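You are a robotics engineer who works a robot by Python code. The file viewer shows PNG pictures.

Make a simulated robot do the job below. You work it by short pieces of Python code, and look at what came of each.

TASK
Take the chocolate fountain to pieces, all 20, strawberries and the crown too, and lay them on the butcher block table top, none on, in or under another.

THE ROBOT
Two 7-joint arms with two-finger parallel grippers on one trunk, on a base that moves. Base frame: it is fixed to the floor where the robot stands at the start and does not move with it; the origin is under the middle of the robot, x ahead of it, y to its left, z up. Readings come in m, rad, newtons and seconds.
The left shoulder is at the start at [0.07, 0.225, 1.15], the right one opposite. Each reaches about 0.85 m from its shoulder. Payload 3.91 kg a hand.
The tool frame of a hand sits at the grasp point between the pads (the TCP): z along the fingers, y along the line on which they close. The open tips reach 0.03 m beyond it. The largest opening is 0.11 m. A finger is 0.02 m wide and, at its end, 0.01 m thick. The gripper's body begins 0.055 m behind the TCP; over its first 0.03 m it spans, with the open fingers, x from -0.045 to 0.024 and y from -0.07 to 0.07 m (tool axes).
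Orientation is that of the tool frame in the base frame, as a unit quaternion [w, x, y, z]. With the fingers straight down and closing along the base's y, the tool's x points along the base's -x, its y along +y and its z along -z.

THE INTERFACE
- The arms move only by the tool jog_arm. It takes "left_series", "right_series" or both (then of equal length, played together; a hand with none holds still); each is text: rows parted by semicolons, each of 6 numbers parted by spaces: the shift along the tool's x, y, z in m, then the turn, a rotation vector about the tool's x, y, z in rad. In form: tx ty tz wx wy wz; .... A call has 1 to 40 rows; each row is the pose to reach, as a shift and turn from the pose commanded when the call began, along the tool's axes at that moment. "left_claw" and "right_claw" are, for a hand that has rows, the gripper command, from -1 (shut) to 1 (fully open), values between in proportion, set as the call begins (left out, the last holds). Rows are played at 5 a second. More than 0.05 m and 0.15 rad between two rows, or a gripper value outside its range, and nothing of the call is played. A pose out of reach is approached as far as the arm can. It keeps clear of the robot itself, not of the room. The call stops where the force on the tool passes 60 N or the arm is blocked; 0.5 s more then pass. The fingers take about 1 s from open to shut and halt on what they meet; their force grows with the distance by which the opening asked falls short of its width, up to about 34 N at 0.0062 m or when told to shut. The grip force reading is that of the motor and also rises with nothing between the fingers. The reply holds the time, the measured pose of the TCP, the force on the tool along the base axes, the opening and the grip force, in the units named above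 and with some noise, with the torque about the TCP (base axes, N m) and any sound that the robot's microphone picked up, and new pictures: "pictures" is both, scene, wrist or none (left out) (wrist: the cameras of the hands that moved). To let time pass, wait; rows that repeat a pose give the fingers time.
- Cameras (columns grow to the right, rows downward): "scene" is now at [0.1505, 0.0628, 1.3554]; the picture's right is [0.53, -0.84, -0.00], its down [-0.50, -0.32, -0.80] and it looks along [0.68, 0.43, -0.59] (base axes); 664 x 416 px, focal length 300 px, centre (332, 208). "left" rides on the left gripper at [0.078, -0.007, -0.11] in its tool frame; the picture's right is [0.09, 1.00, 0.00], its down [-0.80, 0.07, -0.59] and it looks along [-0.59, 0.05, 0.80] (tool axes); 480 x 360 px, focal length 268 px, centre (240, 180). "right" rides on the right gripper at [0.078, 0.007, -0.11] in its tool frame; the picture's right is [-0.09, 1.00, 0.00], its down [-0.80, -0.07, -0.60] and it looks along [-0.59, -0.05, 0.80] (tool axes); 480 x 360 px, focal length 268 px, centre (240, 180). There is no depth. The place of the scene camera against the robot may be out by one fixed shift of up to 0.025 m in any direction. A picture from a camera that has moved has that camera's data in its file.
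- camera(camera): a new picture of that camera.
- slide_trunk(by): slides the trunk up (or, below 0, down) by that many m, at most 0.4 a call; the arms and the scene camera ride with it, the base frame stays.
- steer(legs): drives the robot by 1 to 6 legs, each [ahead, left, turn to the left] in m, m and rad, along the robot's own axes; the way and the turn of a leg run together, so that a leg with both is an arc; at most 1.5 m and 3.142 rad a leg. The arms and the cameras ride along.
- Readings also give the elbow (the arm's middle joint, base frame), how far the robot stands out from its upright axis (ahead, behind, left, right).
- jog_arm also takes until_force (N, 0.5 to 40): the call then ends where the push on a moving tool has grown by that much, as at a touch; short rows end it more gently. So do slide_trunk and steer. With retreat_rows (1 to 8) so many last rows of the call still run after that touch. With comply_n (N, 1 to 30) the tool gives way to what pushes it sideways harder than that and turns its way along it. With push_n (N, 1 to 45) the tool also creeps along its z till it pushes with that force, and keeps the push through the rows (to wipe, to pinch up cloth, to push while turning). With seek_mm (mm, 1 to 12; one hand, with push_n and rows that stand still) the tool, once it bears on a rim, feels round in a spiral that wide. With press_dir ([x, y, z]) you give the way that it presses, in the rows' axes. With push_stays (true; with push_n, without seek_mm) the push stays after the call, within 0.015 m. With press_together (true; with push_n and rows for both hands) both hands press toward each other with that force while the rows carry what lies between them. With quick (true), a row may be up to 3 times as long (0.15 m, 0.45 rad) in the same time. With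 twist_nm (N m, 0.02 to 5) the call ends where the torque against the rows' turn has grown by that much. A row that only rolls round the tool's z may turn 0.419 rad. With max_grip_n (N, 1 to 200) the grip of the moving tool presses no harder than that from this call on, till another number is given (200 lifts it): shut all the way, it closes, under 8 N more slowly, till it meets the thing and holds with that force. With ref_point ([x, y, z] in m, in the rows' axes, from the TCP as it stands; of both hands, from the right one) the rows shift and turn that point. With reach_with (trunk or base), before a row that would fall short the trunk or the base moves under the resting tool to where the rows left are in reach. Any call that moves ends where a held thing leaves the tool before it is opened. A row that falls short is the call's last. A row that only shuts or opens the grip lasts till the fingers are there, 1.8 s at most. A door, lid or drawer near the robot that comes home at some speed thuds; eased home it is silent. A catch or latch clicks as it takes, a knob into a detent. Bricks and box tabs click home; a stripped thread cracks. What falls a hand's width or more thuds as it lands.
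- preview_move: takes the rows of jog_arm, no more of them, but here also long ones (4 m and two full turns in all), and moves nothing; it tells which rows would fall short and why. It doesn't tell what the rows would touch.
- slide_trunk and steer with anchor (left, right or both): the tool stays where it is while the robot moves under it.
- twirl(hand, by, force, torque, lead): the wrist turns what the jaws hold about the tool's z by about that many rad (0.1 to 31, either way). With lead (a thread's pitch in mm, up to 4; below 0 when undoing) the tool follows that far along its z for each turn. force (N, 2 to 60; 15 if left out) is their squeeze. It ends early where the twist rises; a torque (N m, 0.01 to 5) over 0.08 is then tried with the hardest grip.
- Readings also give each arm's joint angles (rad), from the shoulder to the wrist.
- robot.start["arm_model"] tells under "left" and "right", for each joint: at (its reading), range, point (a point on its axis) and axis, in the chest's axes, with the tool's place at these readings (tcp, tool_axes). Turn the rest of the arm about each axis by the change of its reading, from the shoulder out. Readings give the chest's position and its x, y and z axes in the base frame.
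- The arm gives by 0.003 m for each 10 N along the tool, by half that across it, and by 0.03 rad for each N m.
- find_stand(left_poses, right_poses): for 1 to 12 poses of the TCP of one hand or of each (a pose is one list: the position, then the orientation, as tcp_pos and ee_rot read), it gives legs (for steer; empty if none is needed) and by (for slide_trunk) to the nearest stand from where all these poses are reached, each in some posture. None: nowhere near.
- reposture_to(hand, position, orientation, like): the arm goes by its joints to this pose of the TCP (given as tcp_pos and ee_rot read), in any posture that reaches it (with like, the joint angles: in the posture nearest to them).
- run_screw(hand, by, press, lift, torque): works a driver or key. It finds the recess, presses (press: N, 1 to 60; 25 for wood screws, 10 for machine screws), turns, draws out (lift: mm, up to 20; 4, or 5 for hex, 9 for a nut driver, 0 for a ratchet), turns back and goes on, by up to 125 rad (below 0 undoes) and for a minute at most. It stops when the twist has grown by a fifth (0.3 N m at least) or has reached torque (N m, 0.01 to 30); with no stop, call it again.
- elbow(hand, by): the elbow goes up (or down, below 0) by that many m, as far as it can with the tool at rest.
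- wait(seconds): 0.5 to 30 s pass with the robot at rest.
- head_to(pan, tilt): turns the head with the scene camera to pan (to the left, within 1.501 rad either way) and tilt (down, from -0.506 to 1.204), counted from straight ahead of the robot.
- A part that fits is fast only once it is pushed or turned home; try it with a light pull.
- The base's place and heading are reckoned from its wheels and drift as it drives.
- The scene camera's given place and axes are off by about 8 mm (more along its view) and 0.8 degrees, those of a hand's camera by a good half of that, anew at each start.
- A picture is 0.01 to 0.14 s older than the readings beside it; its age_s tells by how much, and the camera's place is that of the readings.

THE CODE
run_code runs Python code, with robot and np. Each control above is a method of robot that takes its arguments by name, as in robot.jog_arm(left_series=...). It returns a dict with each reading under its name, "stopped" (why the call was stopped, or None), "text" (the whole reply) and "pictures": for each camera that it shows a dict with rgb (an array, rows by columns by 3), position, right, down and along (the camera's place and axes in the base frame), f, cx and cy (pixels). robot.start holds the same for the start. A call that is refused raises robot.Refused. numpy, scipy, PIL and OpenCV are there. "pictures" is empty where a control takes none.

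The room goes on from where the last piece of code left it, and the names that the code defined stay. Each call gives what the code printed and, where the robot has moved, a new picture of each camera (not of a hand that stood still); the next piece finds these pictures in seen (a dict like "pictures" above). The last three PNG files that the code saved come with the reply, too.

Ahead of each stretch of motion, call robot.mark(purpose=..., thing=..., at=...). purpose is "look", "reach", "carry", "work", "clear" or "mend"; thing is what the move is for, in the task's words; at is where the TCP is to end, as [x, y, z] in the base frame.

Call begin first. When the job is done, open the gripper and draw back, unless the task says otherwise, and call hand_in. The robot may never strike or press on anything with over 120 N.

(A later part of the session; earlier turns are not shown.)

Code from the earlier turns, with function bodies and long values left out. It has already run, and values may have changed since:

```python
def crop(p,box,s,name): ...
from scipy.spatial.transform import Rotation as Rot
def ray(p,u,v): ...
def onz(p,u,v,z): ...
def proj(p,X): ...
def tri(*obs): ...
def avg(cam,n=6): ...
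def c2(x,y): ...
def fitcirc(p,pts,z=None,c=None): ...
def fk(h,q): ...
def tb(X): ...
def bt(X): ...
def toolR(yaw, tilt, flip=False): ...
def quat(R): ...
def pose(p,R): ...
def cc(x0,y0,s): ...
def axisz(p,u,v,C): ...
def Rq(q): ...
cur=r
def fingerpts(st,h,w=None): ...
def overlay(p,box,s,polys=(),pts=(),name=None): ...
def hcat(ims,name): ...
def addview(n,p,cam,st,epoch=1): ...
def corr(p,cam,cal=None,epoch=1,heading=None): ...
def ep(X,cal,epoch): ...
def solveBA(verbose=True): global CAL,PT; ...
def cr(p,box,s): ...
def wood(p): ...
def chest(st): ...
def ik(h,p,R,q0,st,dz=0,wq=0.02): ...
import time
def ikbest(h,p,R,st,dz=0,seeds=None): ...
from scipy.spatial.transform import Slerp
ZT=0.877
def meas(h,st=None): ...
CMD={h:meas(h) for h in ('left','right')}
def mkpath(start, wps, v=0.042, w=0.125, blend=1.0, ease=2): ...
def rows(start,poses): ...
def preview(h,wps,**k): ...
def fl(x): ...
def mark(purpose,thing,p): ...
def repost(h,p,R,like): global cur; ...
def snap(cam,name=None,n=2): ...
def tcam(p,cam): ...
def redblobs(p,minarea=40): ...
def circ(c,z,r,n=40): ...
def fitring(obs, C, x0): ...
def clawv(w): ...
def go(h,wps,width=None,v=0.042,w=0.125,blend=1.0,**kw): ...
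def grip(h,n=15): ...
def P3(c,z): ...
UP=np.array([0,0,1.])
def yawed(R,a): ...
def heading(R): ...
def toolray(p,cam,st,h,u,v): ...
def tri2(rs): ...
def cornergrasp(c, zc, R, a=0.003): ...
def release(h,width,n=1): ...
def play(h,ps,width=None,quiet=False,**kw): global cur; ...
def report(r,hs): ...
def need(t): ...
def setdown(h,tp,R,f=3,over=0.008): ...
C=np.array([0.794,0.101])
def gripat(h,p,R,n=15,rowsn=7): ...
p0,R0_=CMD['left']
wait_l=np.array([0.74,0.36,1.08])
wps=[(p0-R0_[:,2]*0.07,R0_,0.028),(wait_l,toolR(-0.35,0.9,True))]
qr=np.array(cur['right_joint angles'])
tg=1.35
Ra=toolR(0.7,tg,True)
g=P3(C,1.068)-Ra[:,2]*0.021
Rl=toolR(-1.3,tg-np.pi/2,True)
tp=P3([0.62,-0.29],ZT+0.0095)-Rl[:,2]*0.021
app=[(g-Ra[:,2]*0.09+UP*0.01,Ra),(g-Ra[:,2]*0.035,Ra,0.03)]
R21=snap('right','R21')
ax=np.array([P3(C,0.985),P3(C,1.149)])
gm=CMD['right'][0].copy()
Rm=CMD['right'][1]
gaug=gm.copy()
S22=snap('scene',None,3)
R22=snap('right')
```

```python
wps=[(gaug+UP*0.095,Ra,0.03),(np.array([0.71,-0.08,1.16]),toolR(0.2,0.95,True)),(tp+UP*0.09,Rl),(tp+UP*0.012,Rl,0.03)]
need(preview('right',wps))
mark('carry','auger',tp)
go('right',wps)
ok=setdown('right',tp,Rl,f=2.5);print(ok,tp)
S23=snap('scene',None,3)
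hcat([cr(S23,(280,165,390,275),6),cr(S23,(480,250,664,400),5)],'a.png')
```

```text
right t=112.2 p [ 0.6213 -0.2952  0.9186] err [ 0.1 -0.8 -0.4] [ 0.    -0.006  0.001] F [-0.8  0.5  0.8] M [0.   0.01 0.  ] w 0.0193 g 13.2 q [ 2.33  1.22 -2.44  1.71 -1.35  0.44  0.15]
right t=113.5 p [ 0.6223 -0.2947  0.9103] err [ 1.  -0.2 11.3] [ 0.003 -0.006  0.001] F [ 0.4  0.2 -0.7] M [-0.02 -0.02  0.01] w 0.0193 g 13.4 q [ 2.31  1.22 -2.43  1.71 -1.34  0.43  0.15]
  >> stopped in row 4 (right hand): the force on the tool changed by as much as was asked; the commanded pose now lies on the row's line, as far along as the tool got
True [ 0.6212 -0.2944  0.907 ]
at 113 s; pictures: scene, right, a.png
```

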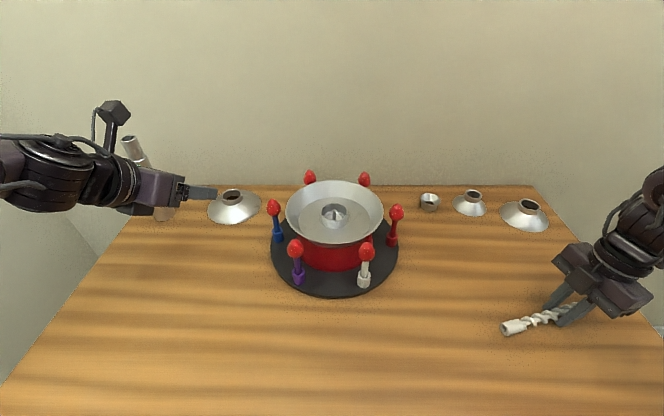

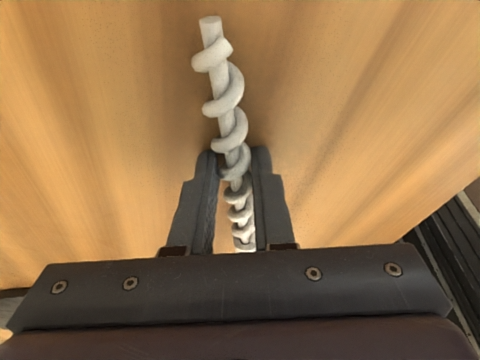

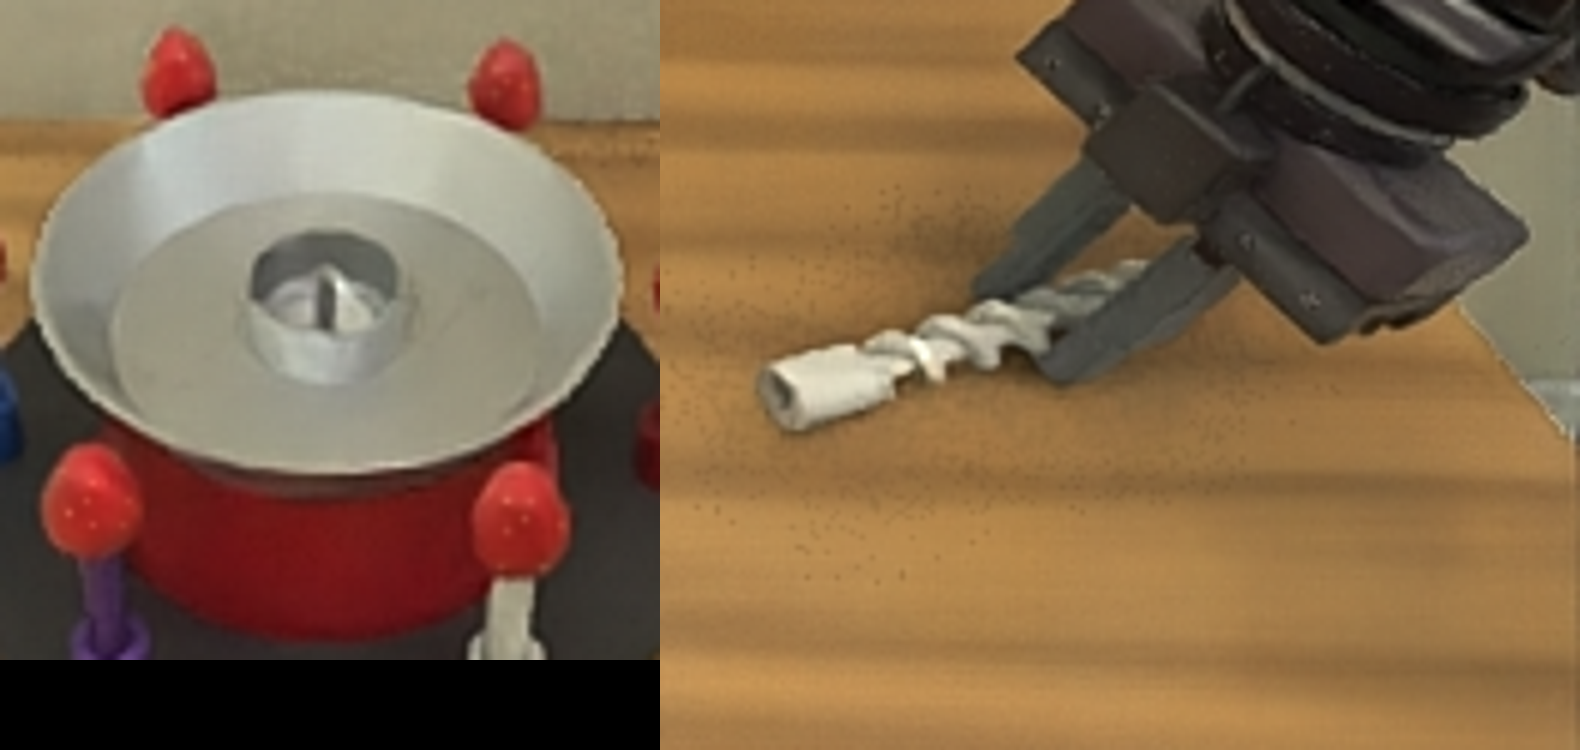

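```python
p0,R0_=CMD['right']
mark('clear','auger',p0+UP*0.08)
release('right',0.042)
a=snap('right',None,1);time.sleep(1.0);b=snap('right',None,1)
hcat([cr(a,(160,0,320,260),4),cr(b,(160,0,320,260),4)],'a.png')
```

```text
at 114 s; pictures: scene, right, a.png
```

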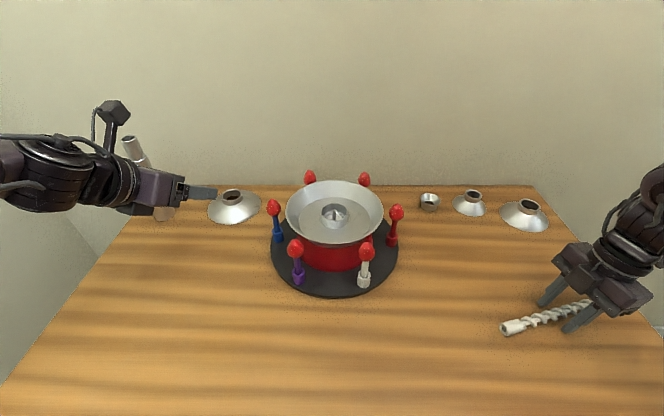

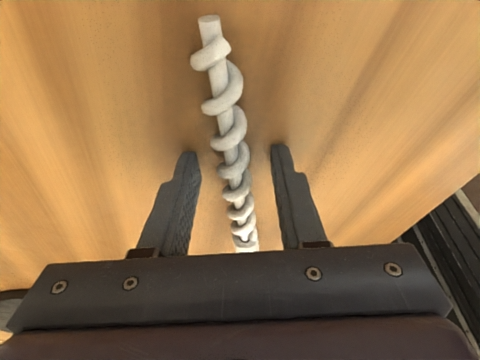

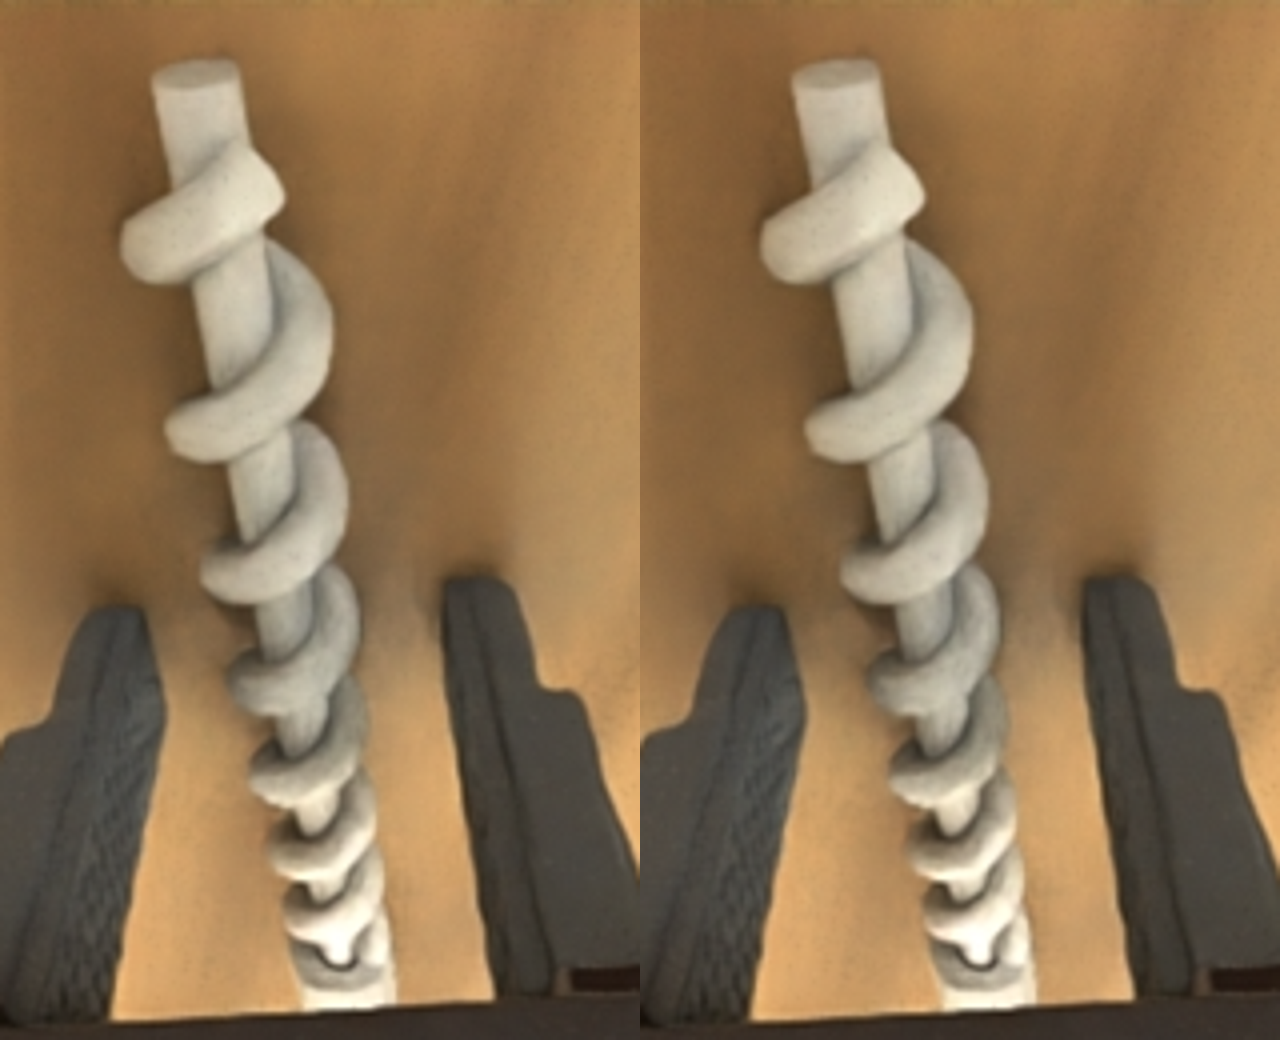

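```python
Rs=toolR(0.55,0.75,True)
g=cornergrasp(PT['sw'][:2],0.9715,Rs,0.001);print(g)
mark('reach','strawberry on the white skewer',g)
wps=[(p0+UP*0.06,R0_,0.03),(np.array([0.62,-0.12,1.05]),toolR(0.1,0.45,True)),(g-Rs[:,2]*0.07,Rs),(g-Rs[:,2]*0.035,Rs,0.03)]
need(preview('right',wps+[(g,Rs)]))
go('right',wps,width=0.052)
R24=snap('right','R24',3);S24=snap('scene','S24',3)
def berry(c): return [circ(c,0.980,0.014),circ(c,0.968,0.008),circ(c,1.003,0.002),circ(c,0.918,0.0105)]
hcat([overlay(tcam(R24,'right'),(180,100,300,240),7,berry(PT['sw'])),overlay(tcam(S24,'scene'),(280,190,420,310),7,berry(PT['sw'])+berry(PT['sp']))],'a.png')
```

```text
[0.6734 0.0393 0.9995]
right t=119.7 p [0.6511 0.0256 1.0262] err [-2.  -1.3  1.1] [-0.003 -0.005 -0.002] F [0.2 0.  0.8] M [-0.01 -0.03 -0.03] w 0.0527 g 0.0 q [ 2.32  0.81 -2.08  2.32 -0.83 -0.21 -0.64]
at 120 s; pictures: scene, right, a.png
```

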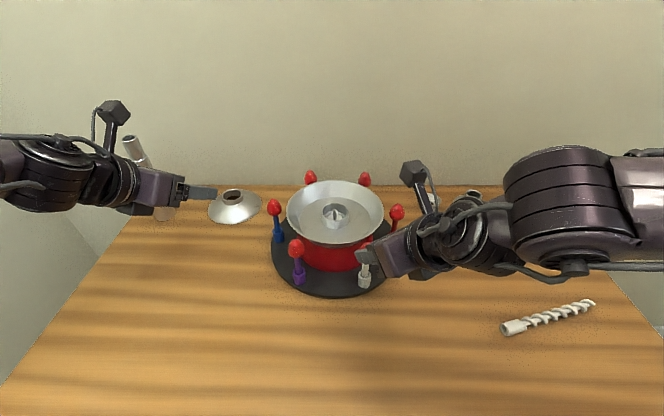

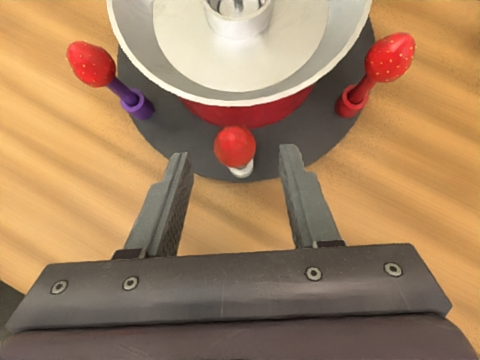

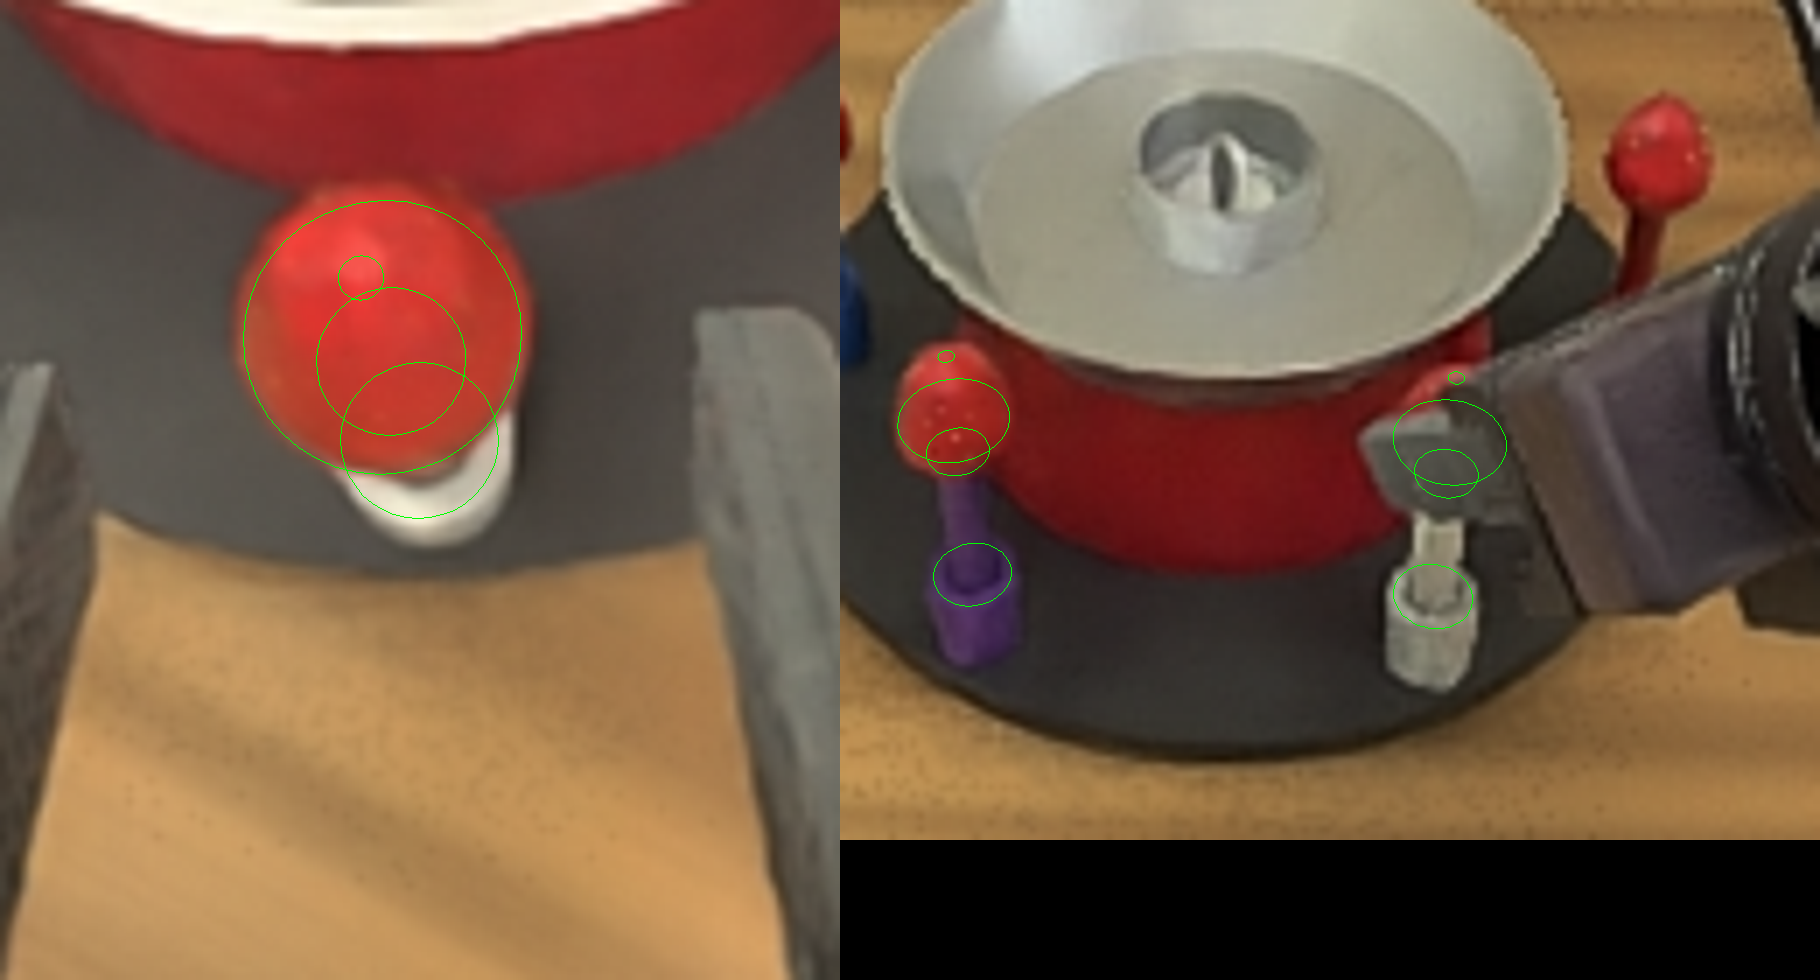

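```python
go('right',[(g,Rs,0.02)])
mark('work','strawberry on the white skewer',g+UP*0.04)
r=grip('right',10)
gm=CMD['right'][0].copy();Rm=CMD['right'][1];gs=gm.copy()
Sa=snap('scene',None,3)
r=go('right',[(gm+UP*0.014,Rm,0.005)],until_force=8)
Sb=snap('scene',None,3);Lb=snap('left',None,2)
hcat([cr(Sa,(335,225,405,300),10),cr(Sb,(335,225,405,300),10)],'a.png')
cr(Lb,(300,100,480,260),5).save('b.png')
```

```text
right t=120.8 p [0.6753 0.0413 1.0007] err [1.9 2.  1.2] [ 0.002 -0.003 -0.002] F [0.  0.  0.6] M [-0.03  0.03  0.02] w 0.0527 g 0.1 q [ 2.23  0.73 -2.12  2.23 -0.74 -0.27 -0.68]
right t=123.1 p [0.6753 0.0412 1.0009] err [-0.  -0.1  0.2] [0. 0. 0.] F [-0.3  0.3  0.4] M [-0.04  0.01 -0.01] w 0.0287 g 9.3 q [ 2.23  0.73 -2.12  2.23 -0.75 -0.27 -0.68]
right t=124.5 p [0.6737 0.0409 1.0128] err [-1.6 -0.3 -2.1] [-0.001 -0.    -0.002] F [ 0.2  0.2 -0.5] M [0.   0.   0.01] w 0.0283 g 9.0 q [ 2.26  0.74 -2.09  2.23 -0.78 -0.23 -0.66]
at 125 s; pictures: scene, right, a.png, b.png
```

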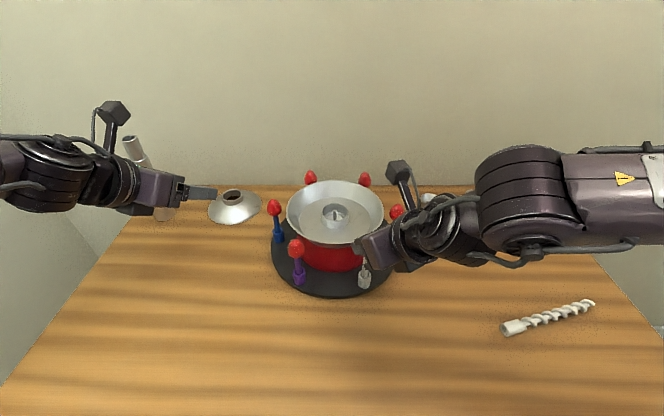

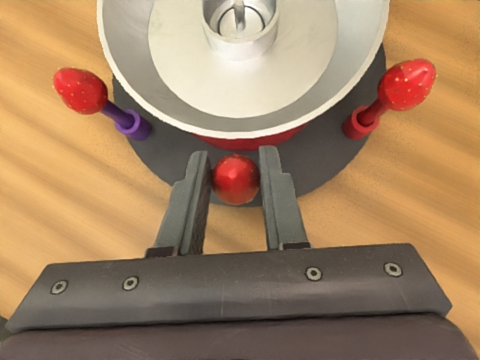

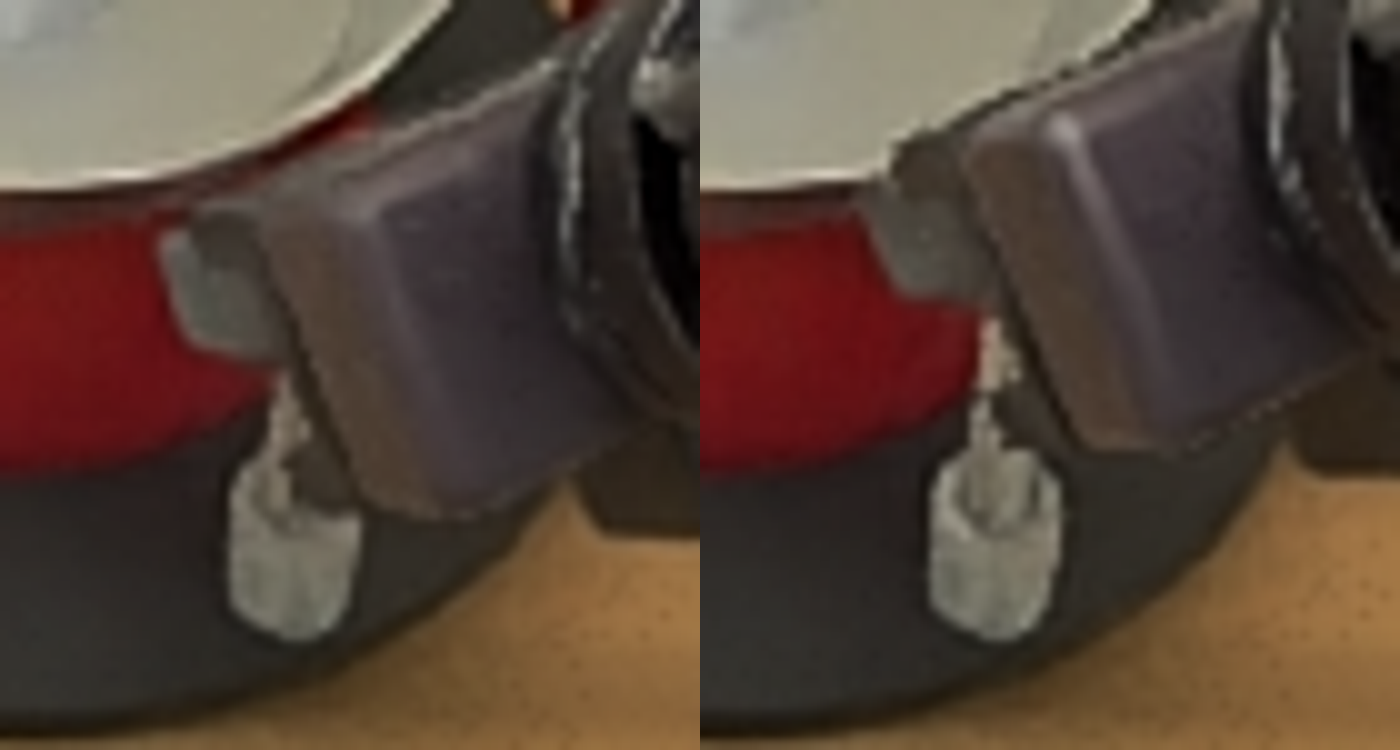

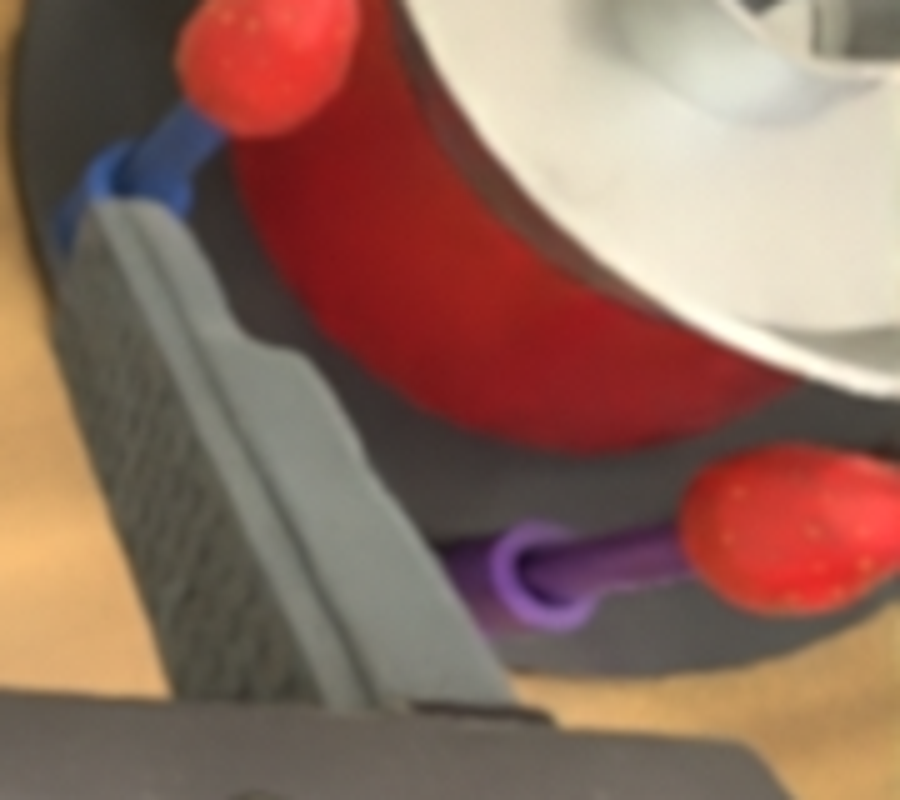

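```python
r=go('right',[(gs+UP*0.026,Rs,0.006)],until_force=8)
Sc=snap('scene',None,4)
hcat([cr(Sb,(335,225,405,300),10),cr(Sc,(335,225,405,300),10)],'a.png')
```

```text
right t=125.7 p [0.6771 0.0411 1.0266] err [ 1.8 -0.2 -0.3] [ 0.004 -0.     0.009] F [-0.9  0.2 -0.7] M [0.01 0.04 0.  ] w 0.0283 g 9.3 q [ 2.28  0.75 -2.07  2.22 -0.8  -0.18 -0.67]
at 126 s; pictures: scene, right, a.png
```

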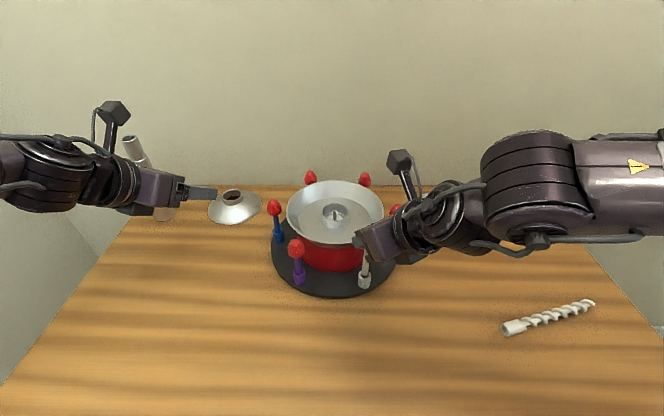

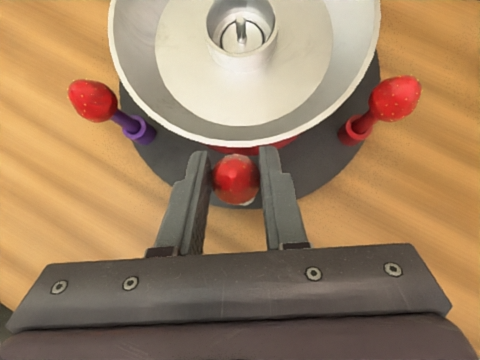

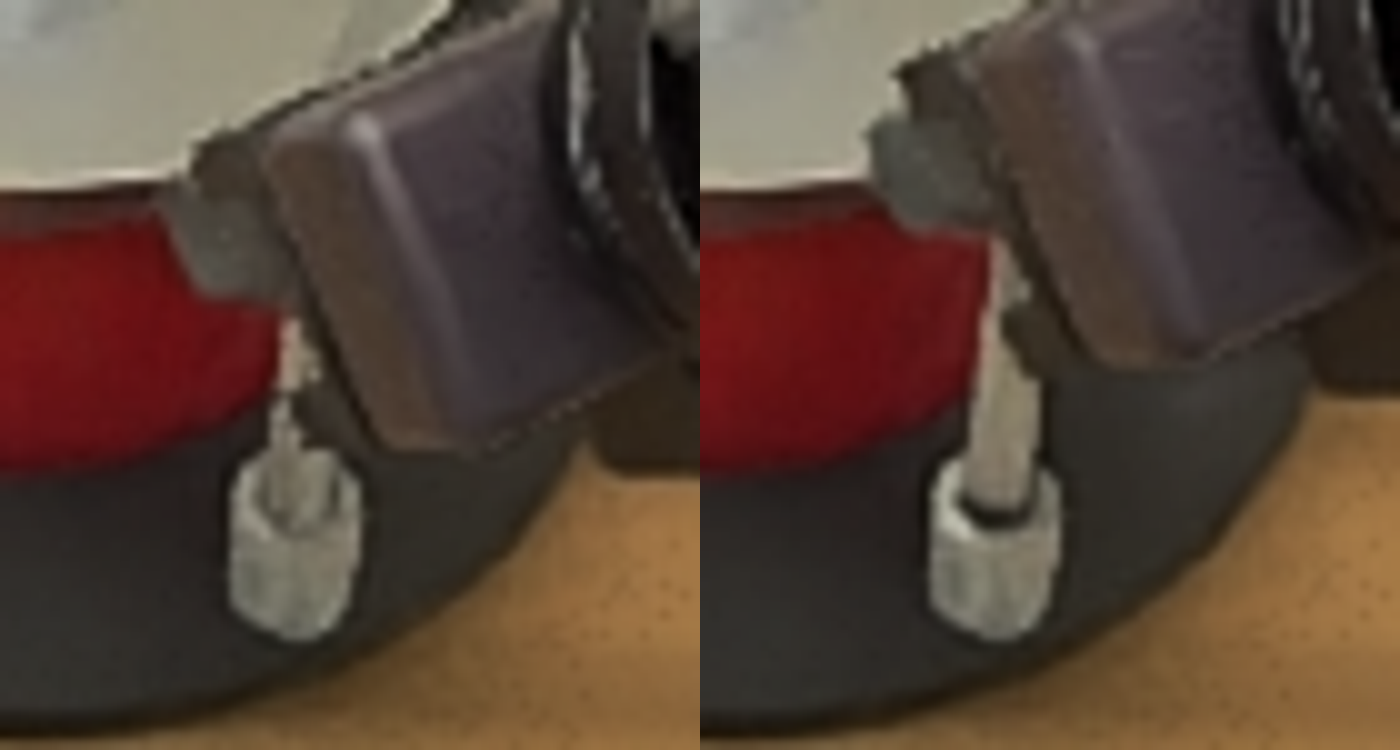

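```python
qr=np.array(cur['right_joint angles']);ql=np.array(cur['left_joint angles'])
for c in ([0.60,0.04],[0.62,0.0],[0.66,0.04]):
  for zb in (1.03,1.10):
    for yr,yl in ((0.9,-1.0),(0.8,-1.25)):
        Rr=toolR(yr,0.75,True);Rl_=toolR(yl,1.35,True)
        a=ik('right',cornergrasp(c,zb+0.004,Rr,0.003),Rr,qr,cur);b=ik('left',P3(c,zb-0.032)-Rl_[:,2]*0.024,Rl_,ql,cur)
        print(c,zb,yr,yl,np.round(a[0],2),round(a[3],2),np.round(b[0],2),round(b[3],2),round(b[1],3),np.round(b[4][3],2))
# skewer and strawberry in the right hand
R25=snap('right');p,R=CMD['right'];q=tcam(R25,'right')
print(onz(q,235.5,179.5,0.980+0.026),p)
```

```text
[0.6, 0.04] 1.03 0.9 -1.0 [ 2.09  1.07 -1.68  2.41 -0.95  0.05 -0.98] 0.11 [ 1.17  1.01 -1.61  2.41  0.04 -0.43 -1.94] 0.1 0.0 [0.41 0.57 1.08]
[0.6, 0.04] 1.03 0.8 -1.25 [ 2.13  1.03 -1.68  2.43 -0.99 -0.01 -0.84] 0.08 [ 1.22  1.05 -1.55  2.29 -0.11 -0.05 -1.89] 0.22 0.0 [0.41 0.57 1.09]
[0.6, 0.04] 1.1 0.9 -1.0 [ 2.27  1.03 -1.62  2.33 -1.02  0.26 -0.9 ] 0.19 [ 1.38  1.03 -1.47  2.47 -0.23 -0.45 -1.59] 0.04 0.0 [0.42 0.57 1.12]
[0.6, 0.04] 1.1 0.8 -1.25 [ 2.31  0.99 -1.63  2.35 -1.06  0.21 -0.78] 0.16 [ 1.39  1.06 -1.46  2.35 -0.25 -0.05 -1.66] 0.17 0.0 [0.41 0.58 1.12]
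[0.62, 0.0] 1.03 0.9 -1.0 [ 2.08  1.19 -1.7   2.36 -0.96  0.12 -1.15] 0.16 [ 1.21  0.83 -1.61  2.29  0.02 -0.49 -1.89] 0.22 0.0 [0.45 0.53 1.08]
[0.62, 0.0] 1.03 0.8 -1.25 [ 2.11  1.17 -1.7   2.39 -0.99  0.05 -1.02] 0.12 [ 1.24  0.87 -1.55  2.18 -0.13 -0.11 -1.87] 0.33 0.0 [0.45 0.54 1.08]
[0.62, 0.0] 1.1 0.9 -1.0 [ 2.27  1.14 -1.65  2.28 -1.05  0.31 -1.07] 0.24 [ 1.4   0.84 -1.49  2.35 -0.24 -0.52 -1.57] 0.16 0.0 [0.46 0.53 1.12]
[0.62, 0.0] 1.1 0.8 -1.25 [ 2.29  1.11 -1.66  2.31 -1.07  0.25 -0.94] 0.21 [ 1.4   0.89 -1.46  2.23 -0.26 -0.11 -1.65] 0.28 0.0 [0.45 0.54 1.12]
[0.66, 0.04] 1.03 0.9 -1.0 [ 2.06  0.98 -1.74  2.2  -0.9   0.08 -1.12] 0.32 [ 1.23  0.95 -1.57  2.23 -0.03 -0.31 -1.85] 0.29 0.0 [0.43 0.55 1.09]
[0.66, 0.04] 1.03 0.8 -1.25 [ 2.08  0.96 -1.74  2.23 -0.93  0.   -0.99] 0.29 [ 1.26  0.95 -1.54  2.09 -0.15  0.07 -1.85] 0.42 0.0 [0.43 0.56 1.1 ]
[0.66, 0.04] 1.1 0.9 -1.0 [ 2.23  0.94 -1.7   2.13 -0.98  0.25 -1.05] 0.39 [ 1.41  0.96 -1.48  2.28 -0.23 -0.33 -1.6 ] 0.23 0.0 [0.44 0.56 1.12]
[0.66, 0.04] 1.1 0.8 -1.25 [ 2.26  0.92 -1.71  2.15 -1.01  0.19 -0.93] 0.36 [ 1.41  0.97 -1.46  2.14 -0.26  0.06 -1.68] 0.37 0.0 [0.43 0.56 1.12]
[0.6863 0.0444 1.006 ] [0.6771 0.0411 1.0266]
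at 126 s; pictures: none, as the robot has not moved
```

```python
def resamp(start,ps,n):
    if len(ps)==n: return ps
    allp=[start]+ps;t=np.arange(len(allp));tt=np.linspace(0,len(ps),n+1)[1:]
    P=np.array([a[0] for a in allp]);sl=Slerp(t,Rot.from_matrix(np.array([a[1] for a in allp])))
    return [(np.array([np.interp(x,t,P[:,i]) for i in range(3)]),sl(x).as_matrix()) for x in tt]
def plan2(wl,wr,**k):
    pl=mkpath(CMD['left'],wl,**k);pr=mkpath(CMD['right'],wr,**k);n=max(len(pl),len(pr));assert n<=40,n
    return resamp(CMD['left'],pl,n),resamp(CMD['right'],pr,n)
def prev2(pl,pr): return robot.preview_move(left_series=rows(CMD['left'],pl),right_series=rows(CMD['right'],pr))['text']
def play2(pl,pr,wl=None,wr=None,quiet=False,**kw):
    global cur
    a=dict(left_series=rows(CMD['left'],pl),right_series=rows(CMD['right'],pr))
    if wl is not None:a['left_claw']=clawv(wl)
    if wr is not None:a['right_claw']=clawv(wr)
    r=robot.jog_arm(**a,**kw);cur=r
    CMD['left']=pl[-1];CMD['right']=pr[-1]
    if not quiet or r['stopped']: report(r,['left','right'])
    for h in CMD: CMD[h]=meas(h)
    return r
cH=np.array([0.66,0.04]);zb=1.11
p,R=CMD['right'];rel=R.T@(np.array([0.6858,0.0448,0.968+0.026])-p)   # strawberry's foot in the tool frame
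Rr=toolR(0.8,0.75,True);pr_=P3(cH,zb)-Rr@rel
Rk=toolR(-1.25,1.35,True);gk=P3(cH,zb-0.033)-Rk[:,2]*0.024
wr=[(p+UP*0.03,Rs,0.02),(pr_,Rr)]
wl=[(gk-Rk[:,2]*0.12+UP*0.0,Rk),(gk-Rk[:,2]*0.04,Rk,0.03)]
pl,pr=plan2(wl,wr);need(prev2(pl,pr))
mark('reach','white skewer',gk)
play2(pl,pr,wl=0.04)
L26=snap('left',None,3);S26=snap('scene',None,3)
p,R=CMD['right'];foot=p+R@rel;print(foot)
sk=np.array([foot,foot-UP*0.079])
hcat([overlay(tcam(L26,'left'),(160,20,320,250),4,[sk]),overlay(tcam(S26,'scene'),(290,130,450,290),6,[sk])],'a.png')
```

```text
left t=128.9 p [0.6409 0.101  1.0908] err [ 0.6  1.8 -0.2] [ 0.003 -0.003 -0.005] F [-0.4  0.7  0.1] M [-0.02  0.01  0.01] w 0.0405 g 0.0 q [ 1.59  1.13 -1.6   2.22 -0.21  0.16 -1.62]
right t=128.9 p [0.6517 0.034  1.1437] err [-0.7 -0.4  1.1] [-0.004  0.003 -0.012] F [ 0.5  0.6 -1.3] M [ 0.01  0.   -0.01] w 0.0283 g 8.9 q [ 2.5   0.87 -1.95  2.16 -0.87  0.26 -0.85]
[0.6593 0.0394 1.111 ]
at 129 s; pictures: scene, right, left, a.png
```

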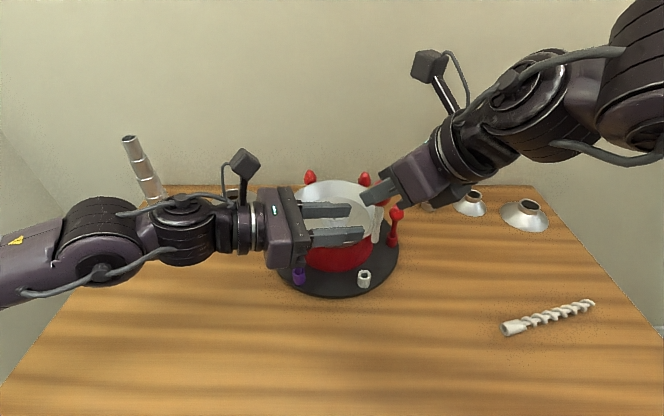

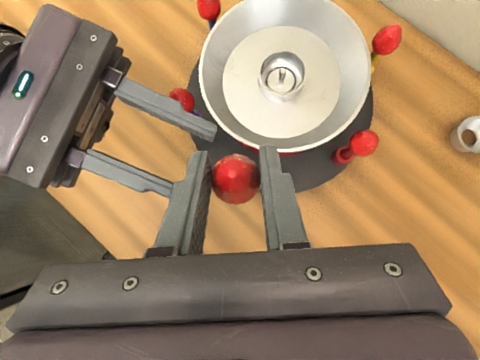

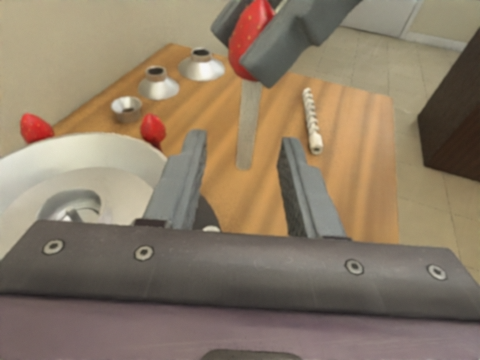

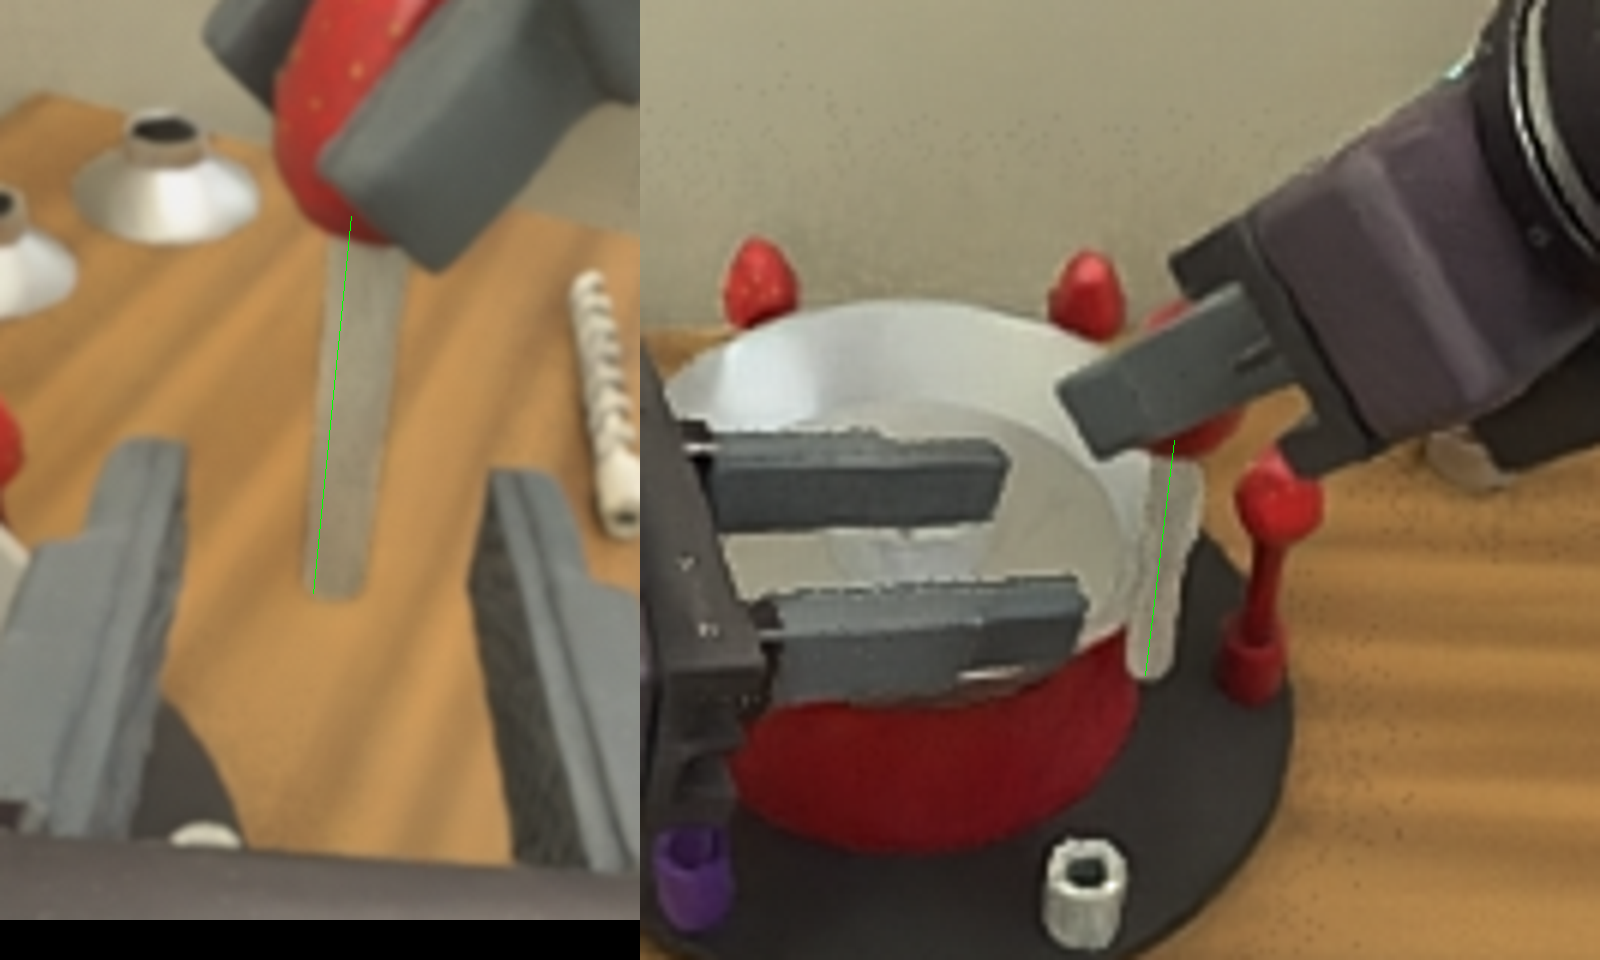

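```python
l=tcam(L26,'left');s=tcam(S26,'scene')
b,e1=tri((l,160+336/4,20+586/4),(s,290+510/6,130+663/6));print(b,e1)
u,e2=tri((l,160+368/4,20+225/4),(s,290+538/6,130+445/6));print(u,e2)
# the skewer at grip height, by the left camera's ray, at the right hand's range
zg=foot[2]-0.033
mid=b+(u-b)*(zg-b[2])/(u[2]-b[2]);print(mid)
uv=np.array([160+352/4,20+405/4]);o,d=ray(l,*uv);X=o+d*((mid-o)@d);print(X)
gk=P3(((X+mid)/2)[:2],zg)-Rk[:,2]*0.024
mark('reach','white skewer',gk)
go('left',[(gk,Rk,0.018)])
L27=snap('left');R27=snap('right')
hcat([cr(L27,(160,0,320,250),4),cr(R27,(120,90,320,250),5)],'a.png')
```

```text
[0.6553 0.0401 1.0388] [0.0015947694313902696, 0.0015947694313901504]
[0.6572 0.039  1.1108] [0.0006214278303929913, 0.0006214278303928907]
[0.6563 0.0395 1.078 ]
[0.656  0.0389 1.0787]
left t=130.2 p [0.648  0.0603 1.0832] err [-0.8 -1.2 -0.1] [-0.005 -0.001  0.008] F [ 0.3 -0.3 -0.7] M [ 0.    0.01 -0.02] w 0.0405 g 0.1 q [ 1.6   0.98 -1.64  2.17 -0.17  0.05 -1.6 ]
at 130 s; pictures: scene, left, a.png
```

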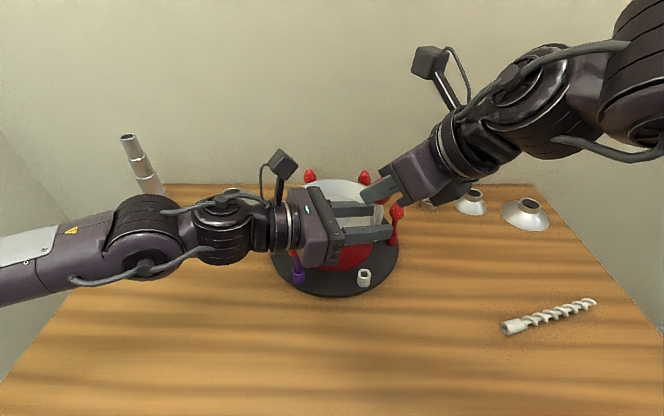

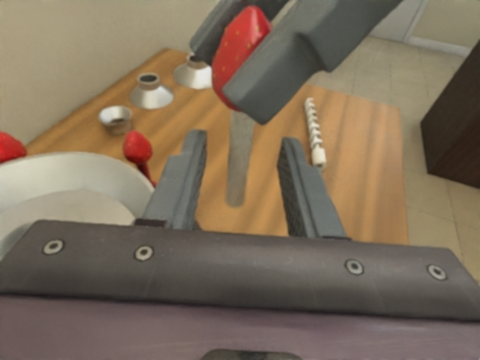

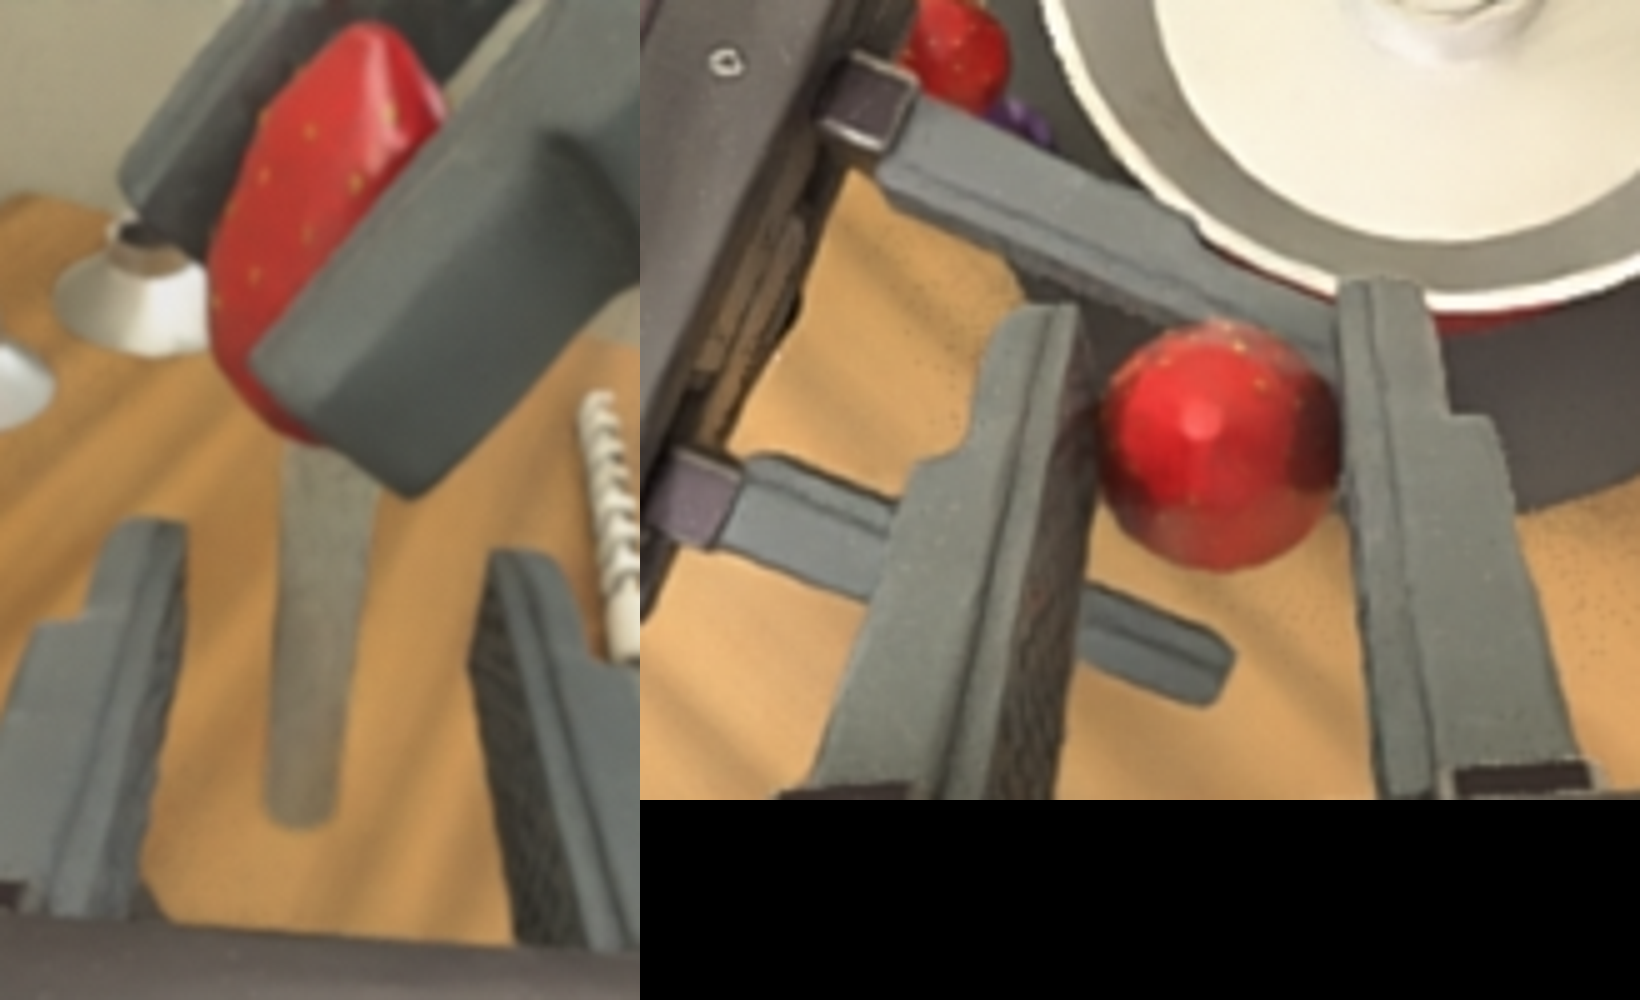

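```python
mark('work','white skewer',gk)
r=grip('left',20)
assert 0.007<r['left_width']<0.016
p,R=CMD['right']
mark('work','strawberry on the white skewer',p+UP*0.035)
r=go('right',[(p+UP*0.035,R,0.008)],width=0.0,max_grip_n=14,until_force=16)
report(r,['left'])
L28=snap('left');S28=snap('scene')
hcat([cr(L28,(160,0,320,250),4),cr(S28,(310,130,450,270),7)],'a.png')
```

```text
left t=132.2 p [0.6489 0.0605 1.0834] err [0.9 0.3 0.2] [-0.002  0.006 -0.002] F [2.5 0.5 0.3] M [0.   0.2  0.04] w 0.0102 g 19.5 q [ 1.6   0.98 -1.64  2.17 -0.17  0.06 -1.59]
right t=135.0 p [0.6518 0.0355 1.1801] err [0.1 1.5 1.4] [0.001 0.002 0.003] F [0. 0. 0.] M [-0.04 -0.    0.01] w 0.0281 g 12.8 q [ 2.55  0.85 -1.91  2.1  -0.91  0.35 -0.84]
  >> heard: pop
left t=135.0 p [0.6482 0.0601 1.084 ] err [-0.7 -0.4  0.6] [ 0.001 -0.005 -0.007] F [-0.6 -0.3  0.8] M [ 0.   -0.01  0.02] w 0.0107 g 19.7 q [ 1.6   0.98 -1.65  2.17 -0.16  0.06 -1.6 ]
  >> heard: pop
at 135 s; pictures: scene, right, left, a.png
```

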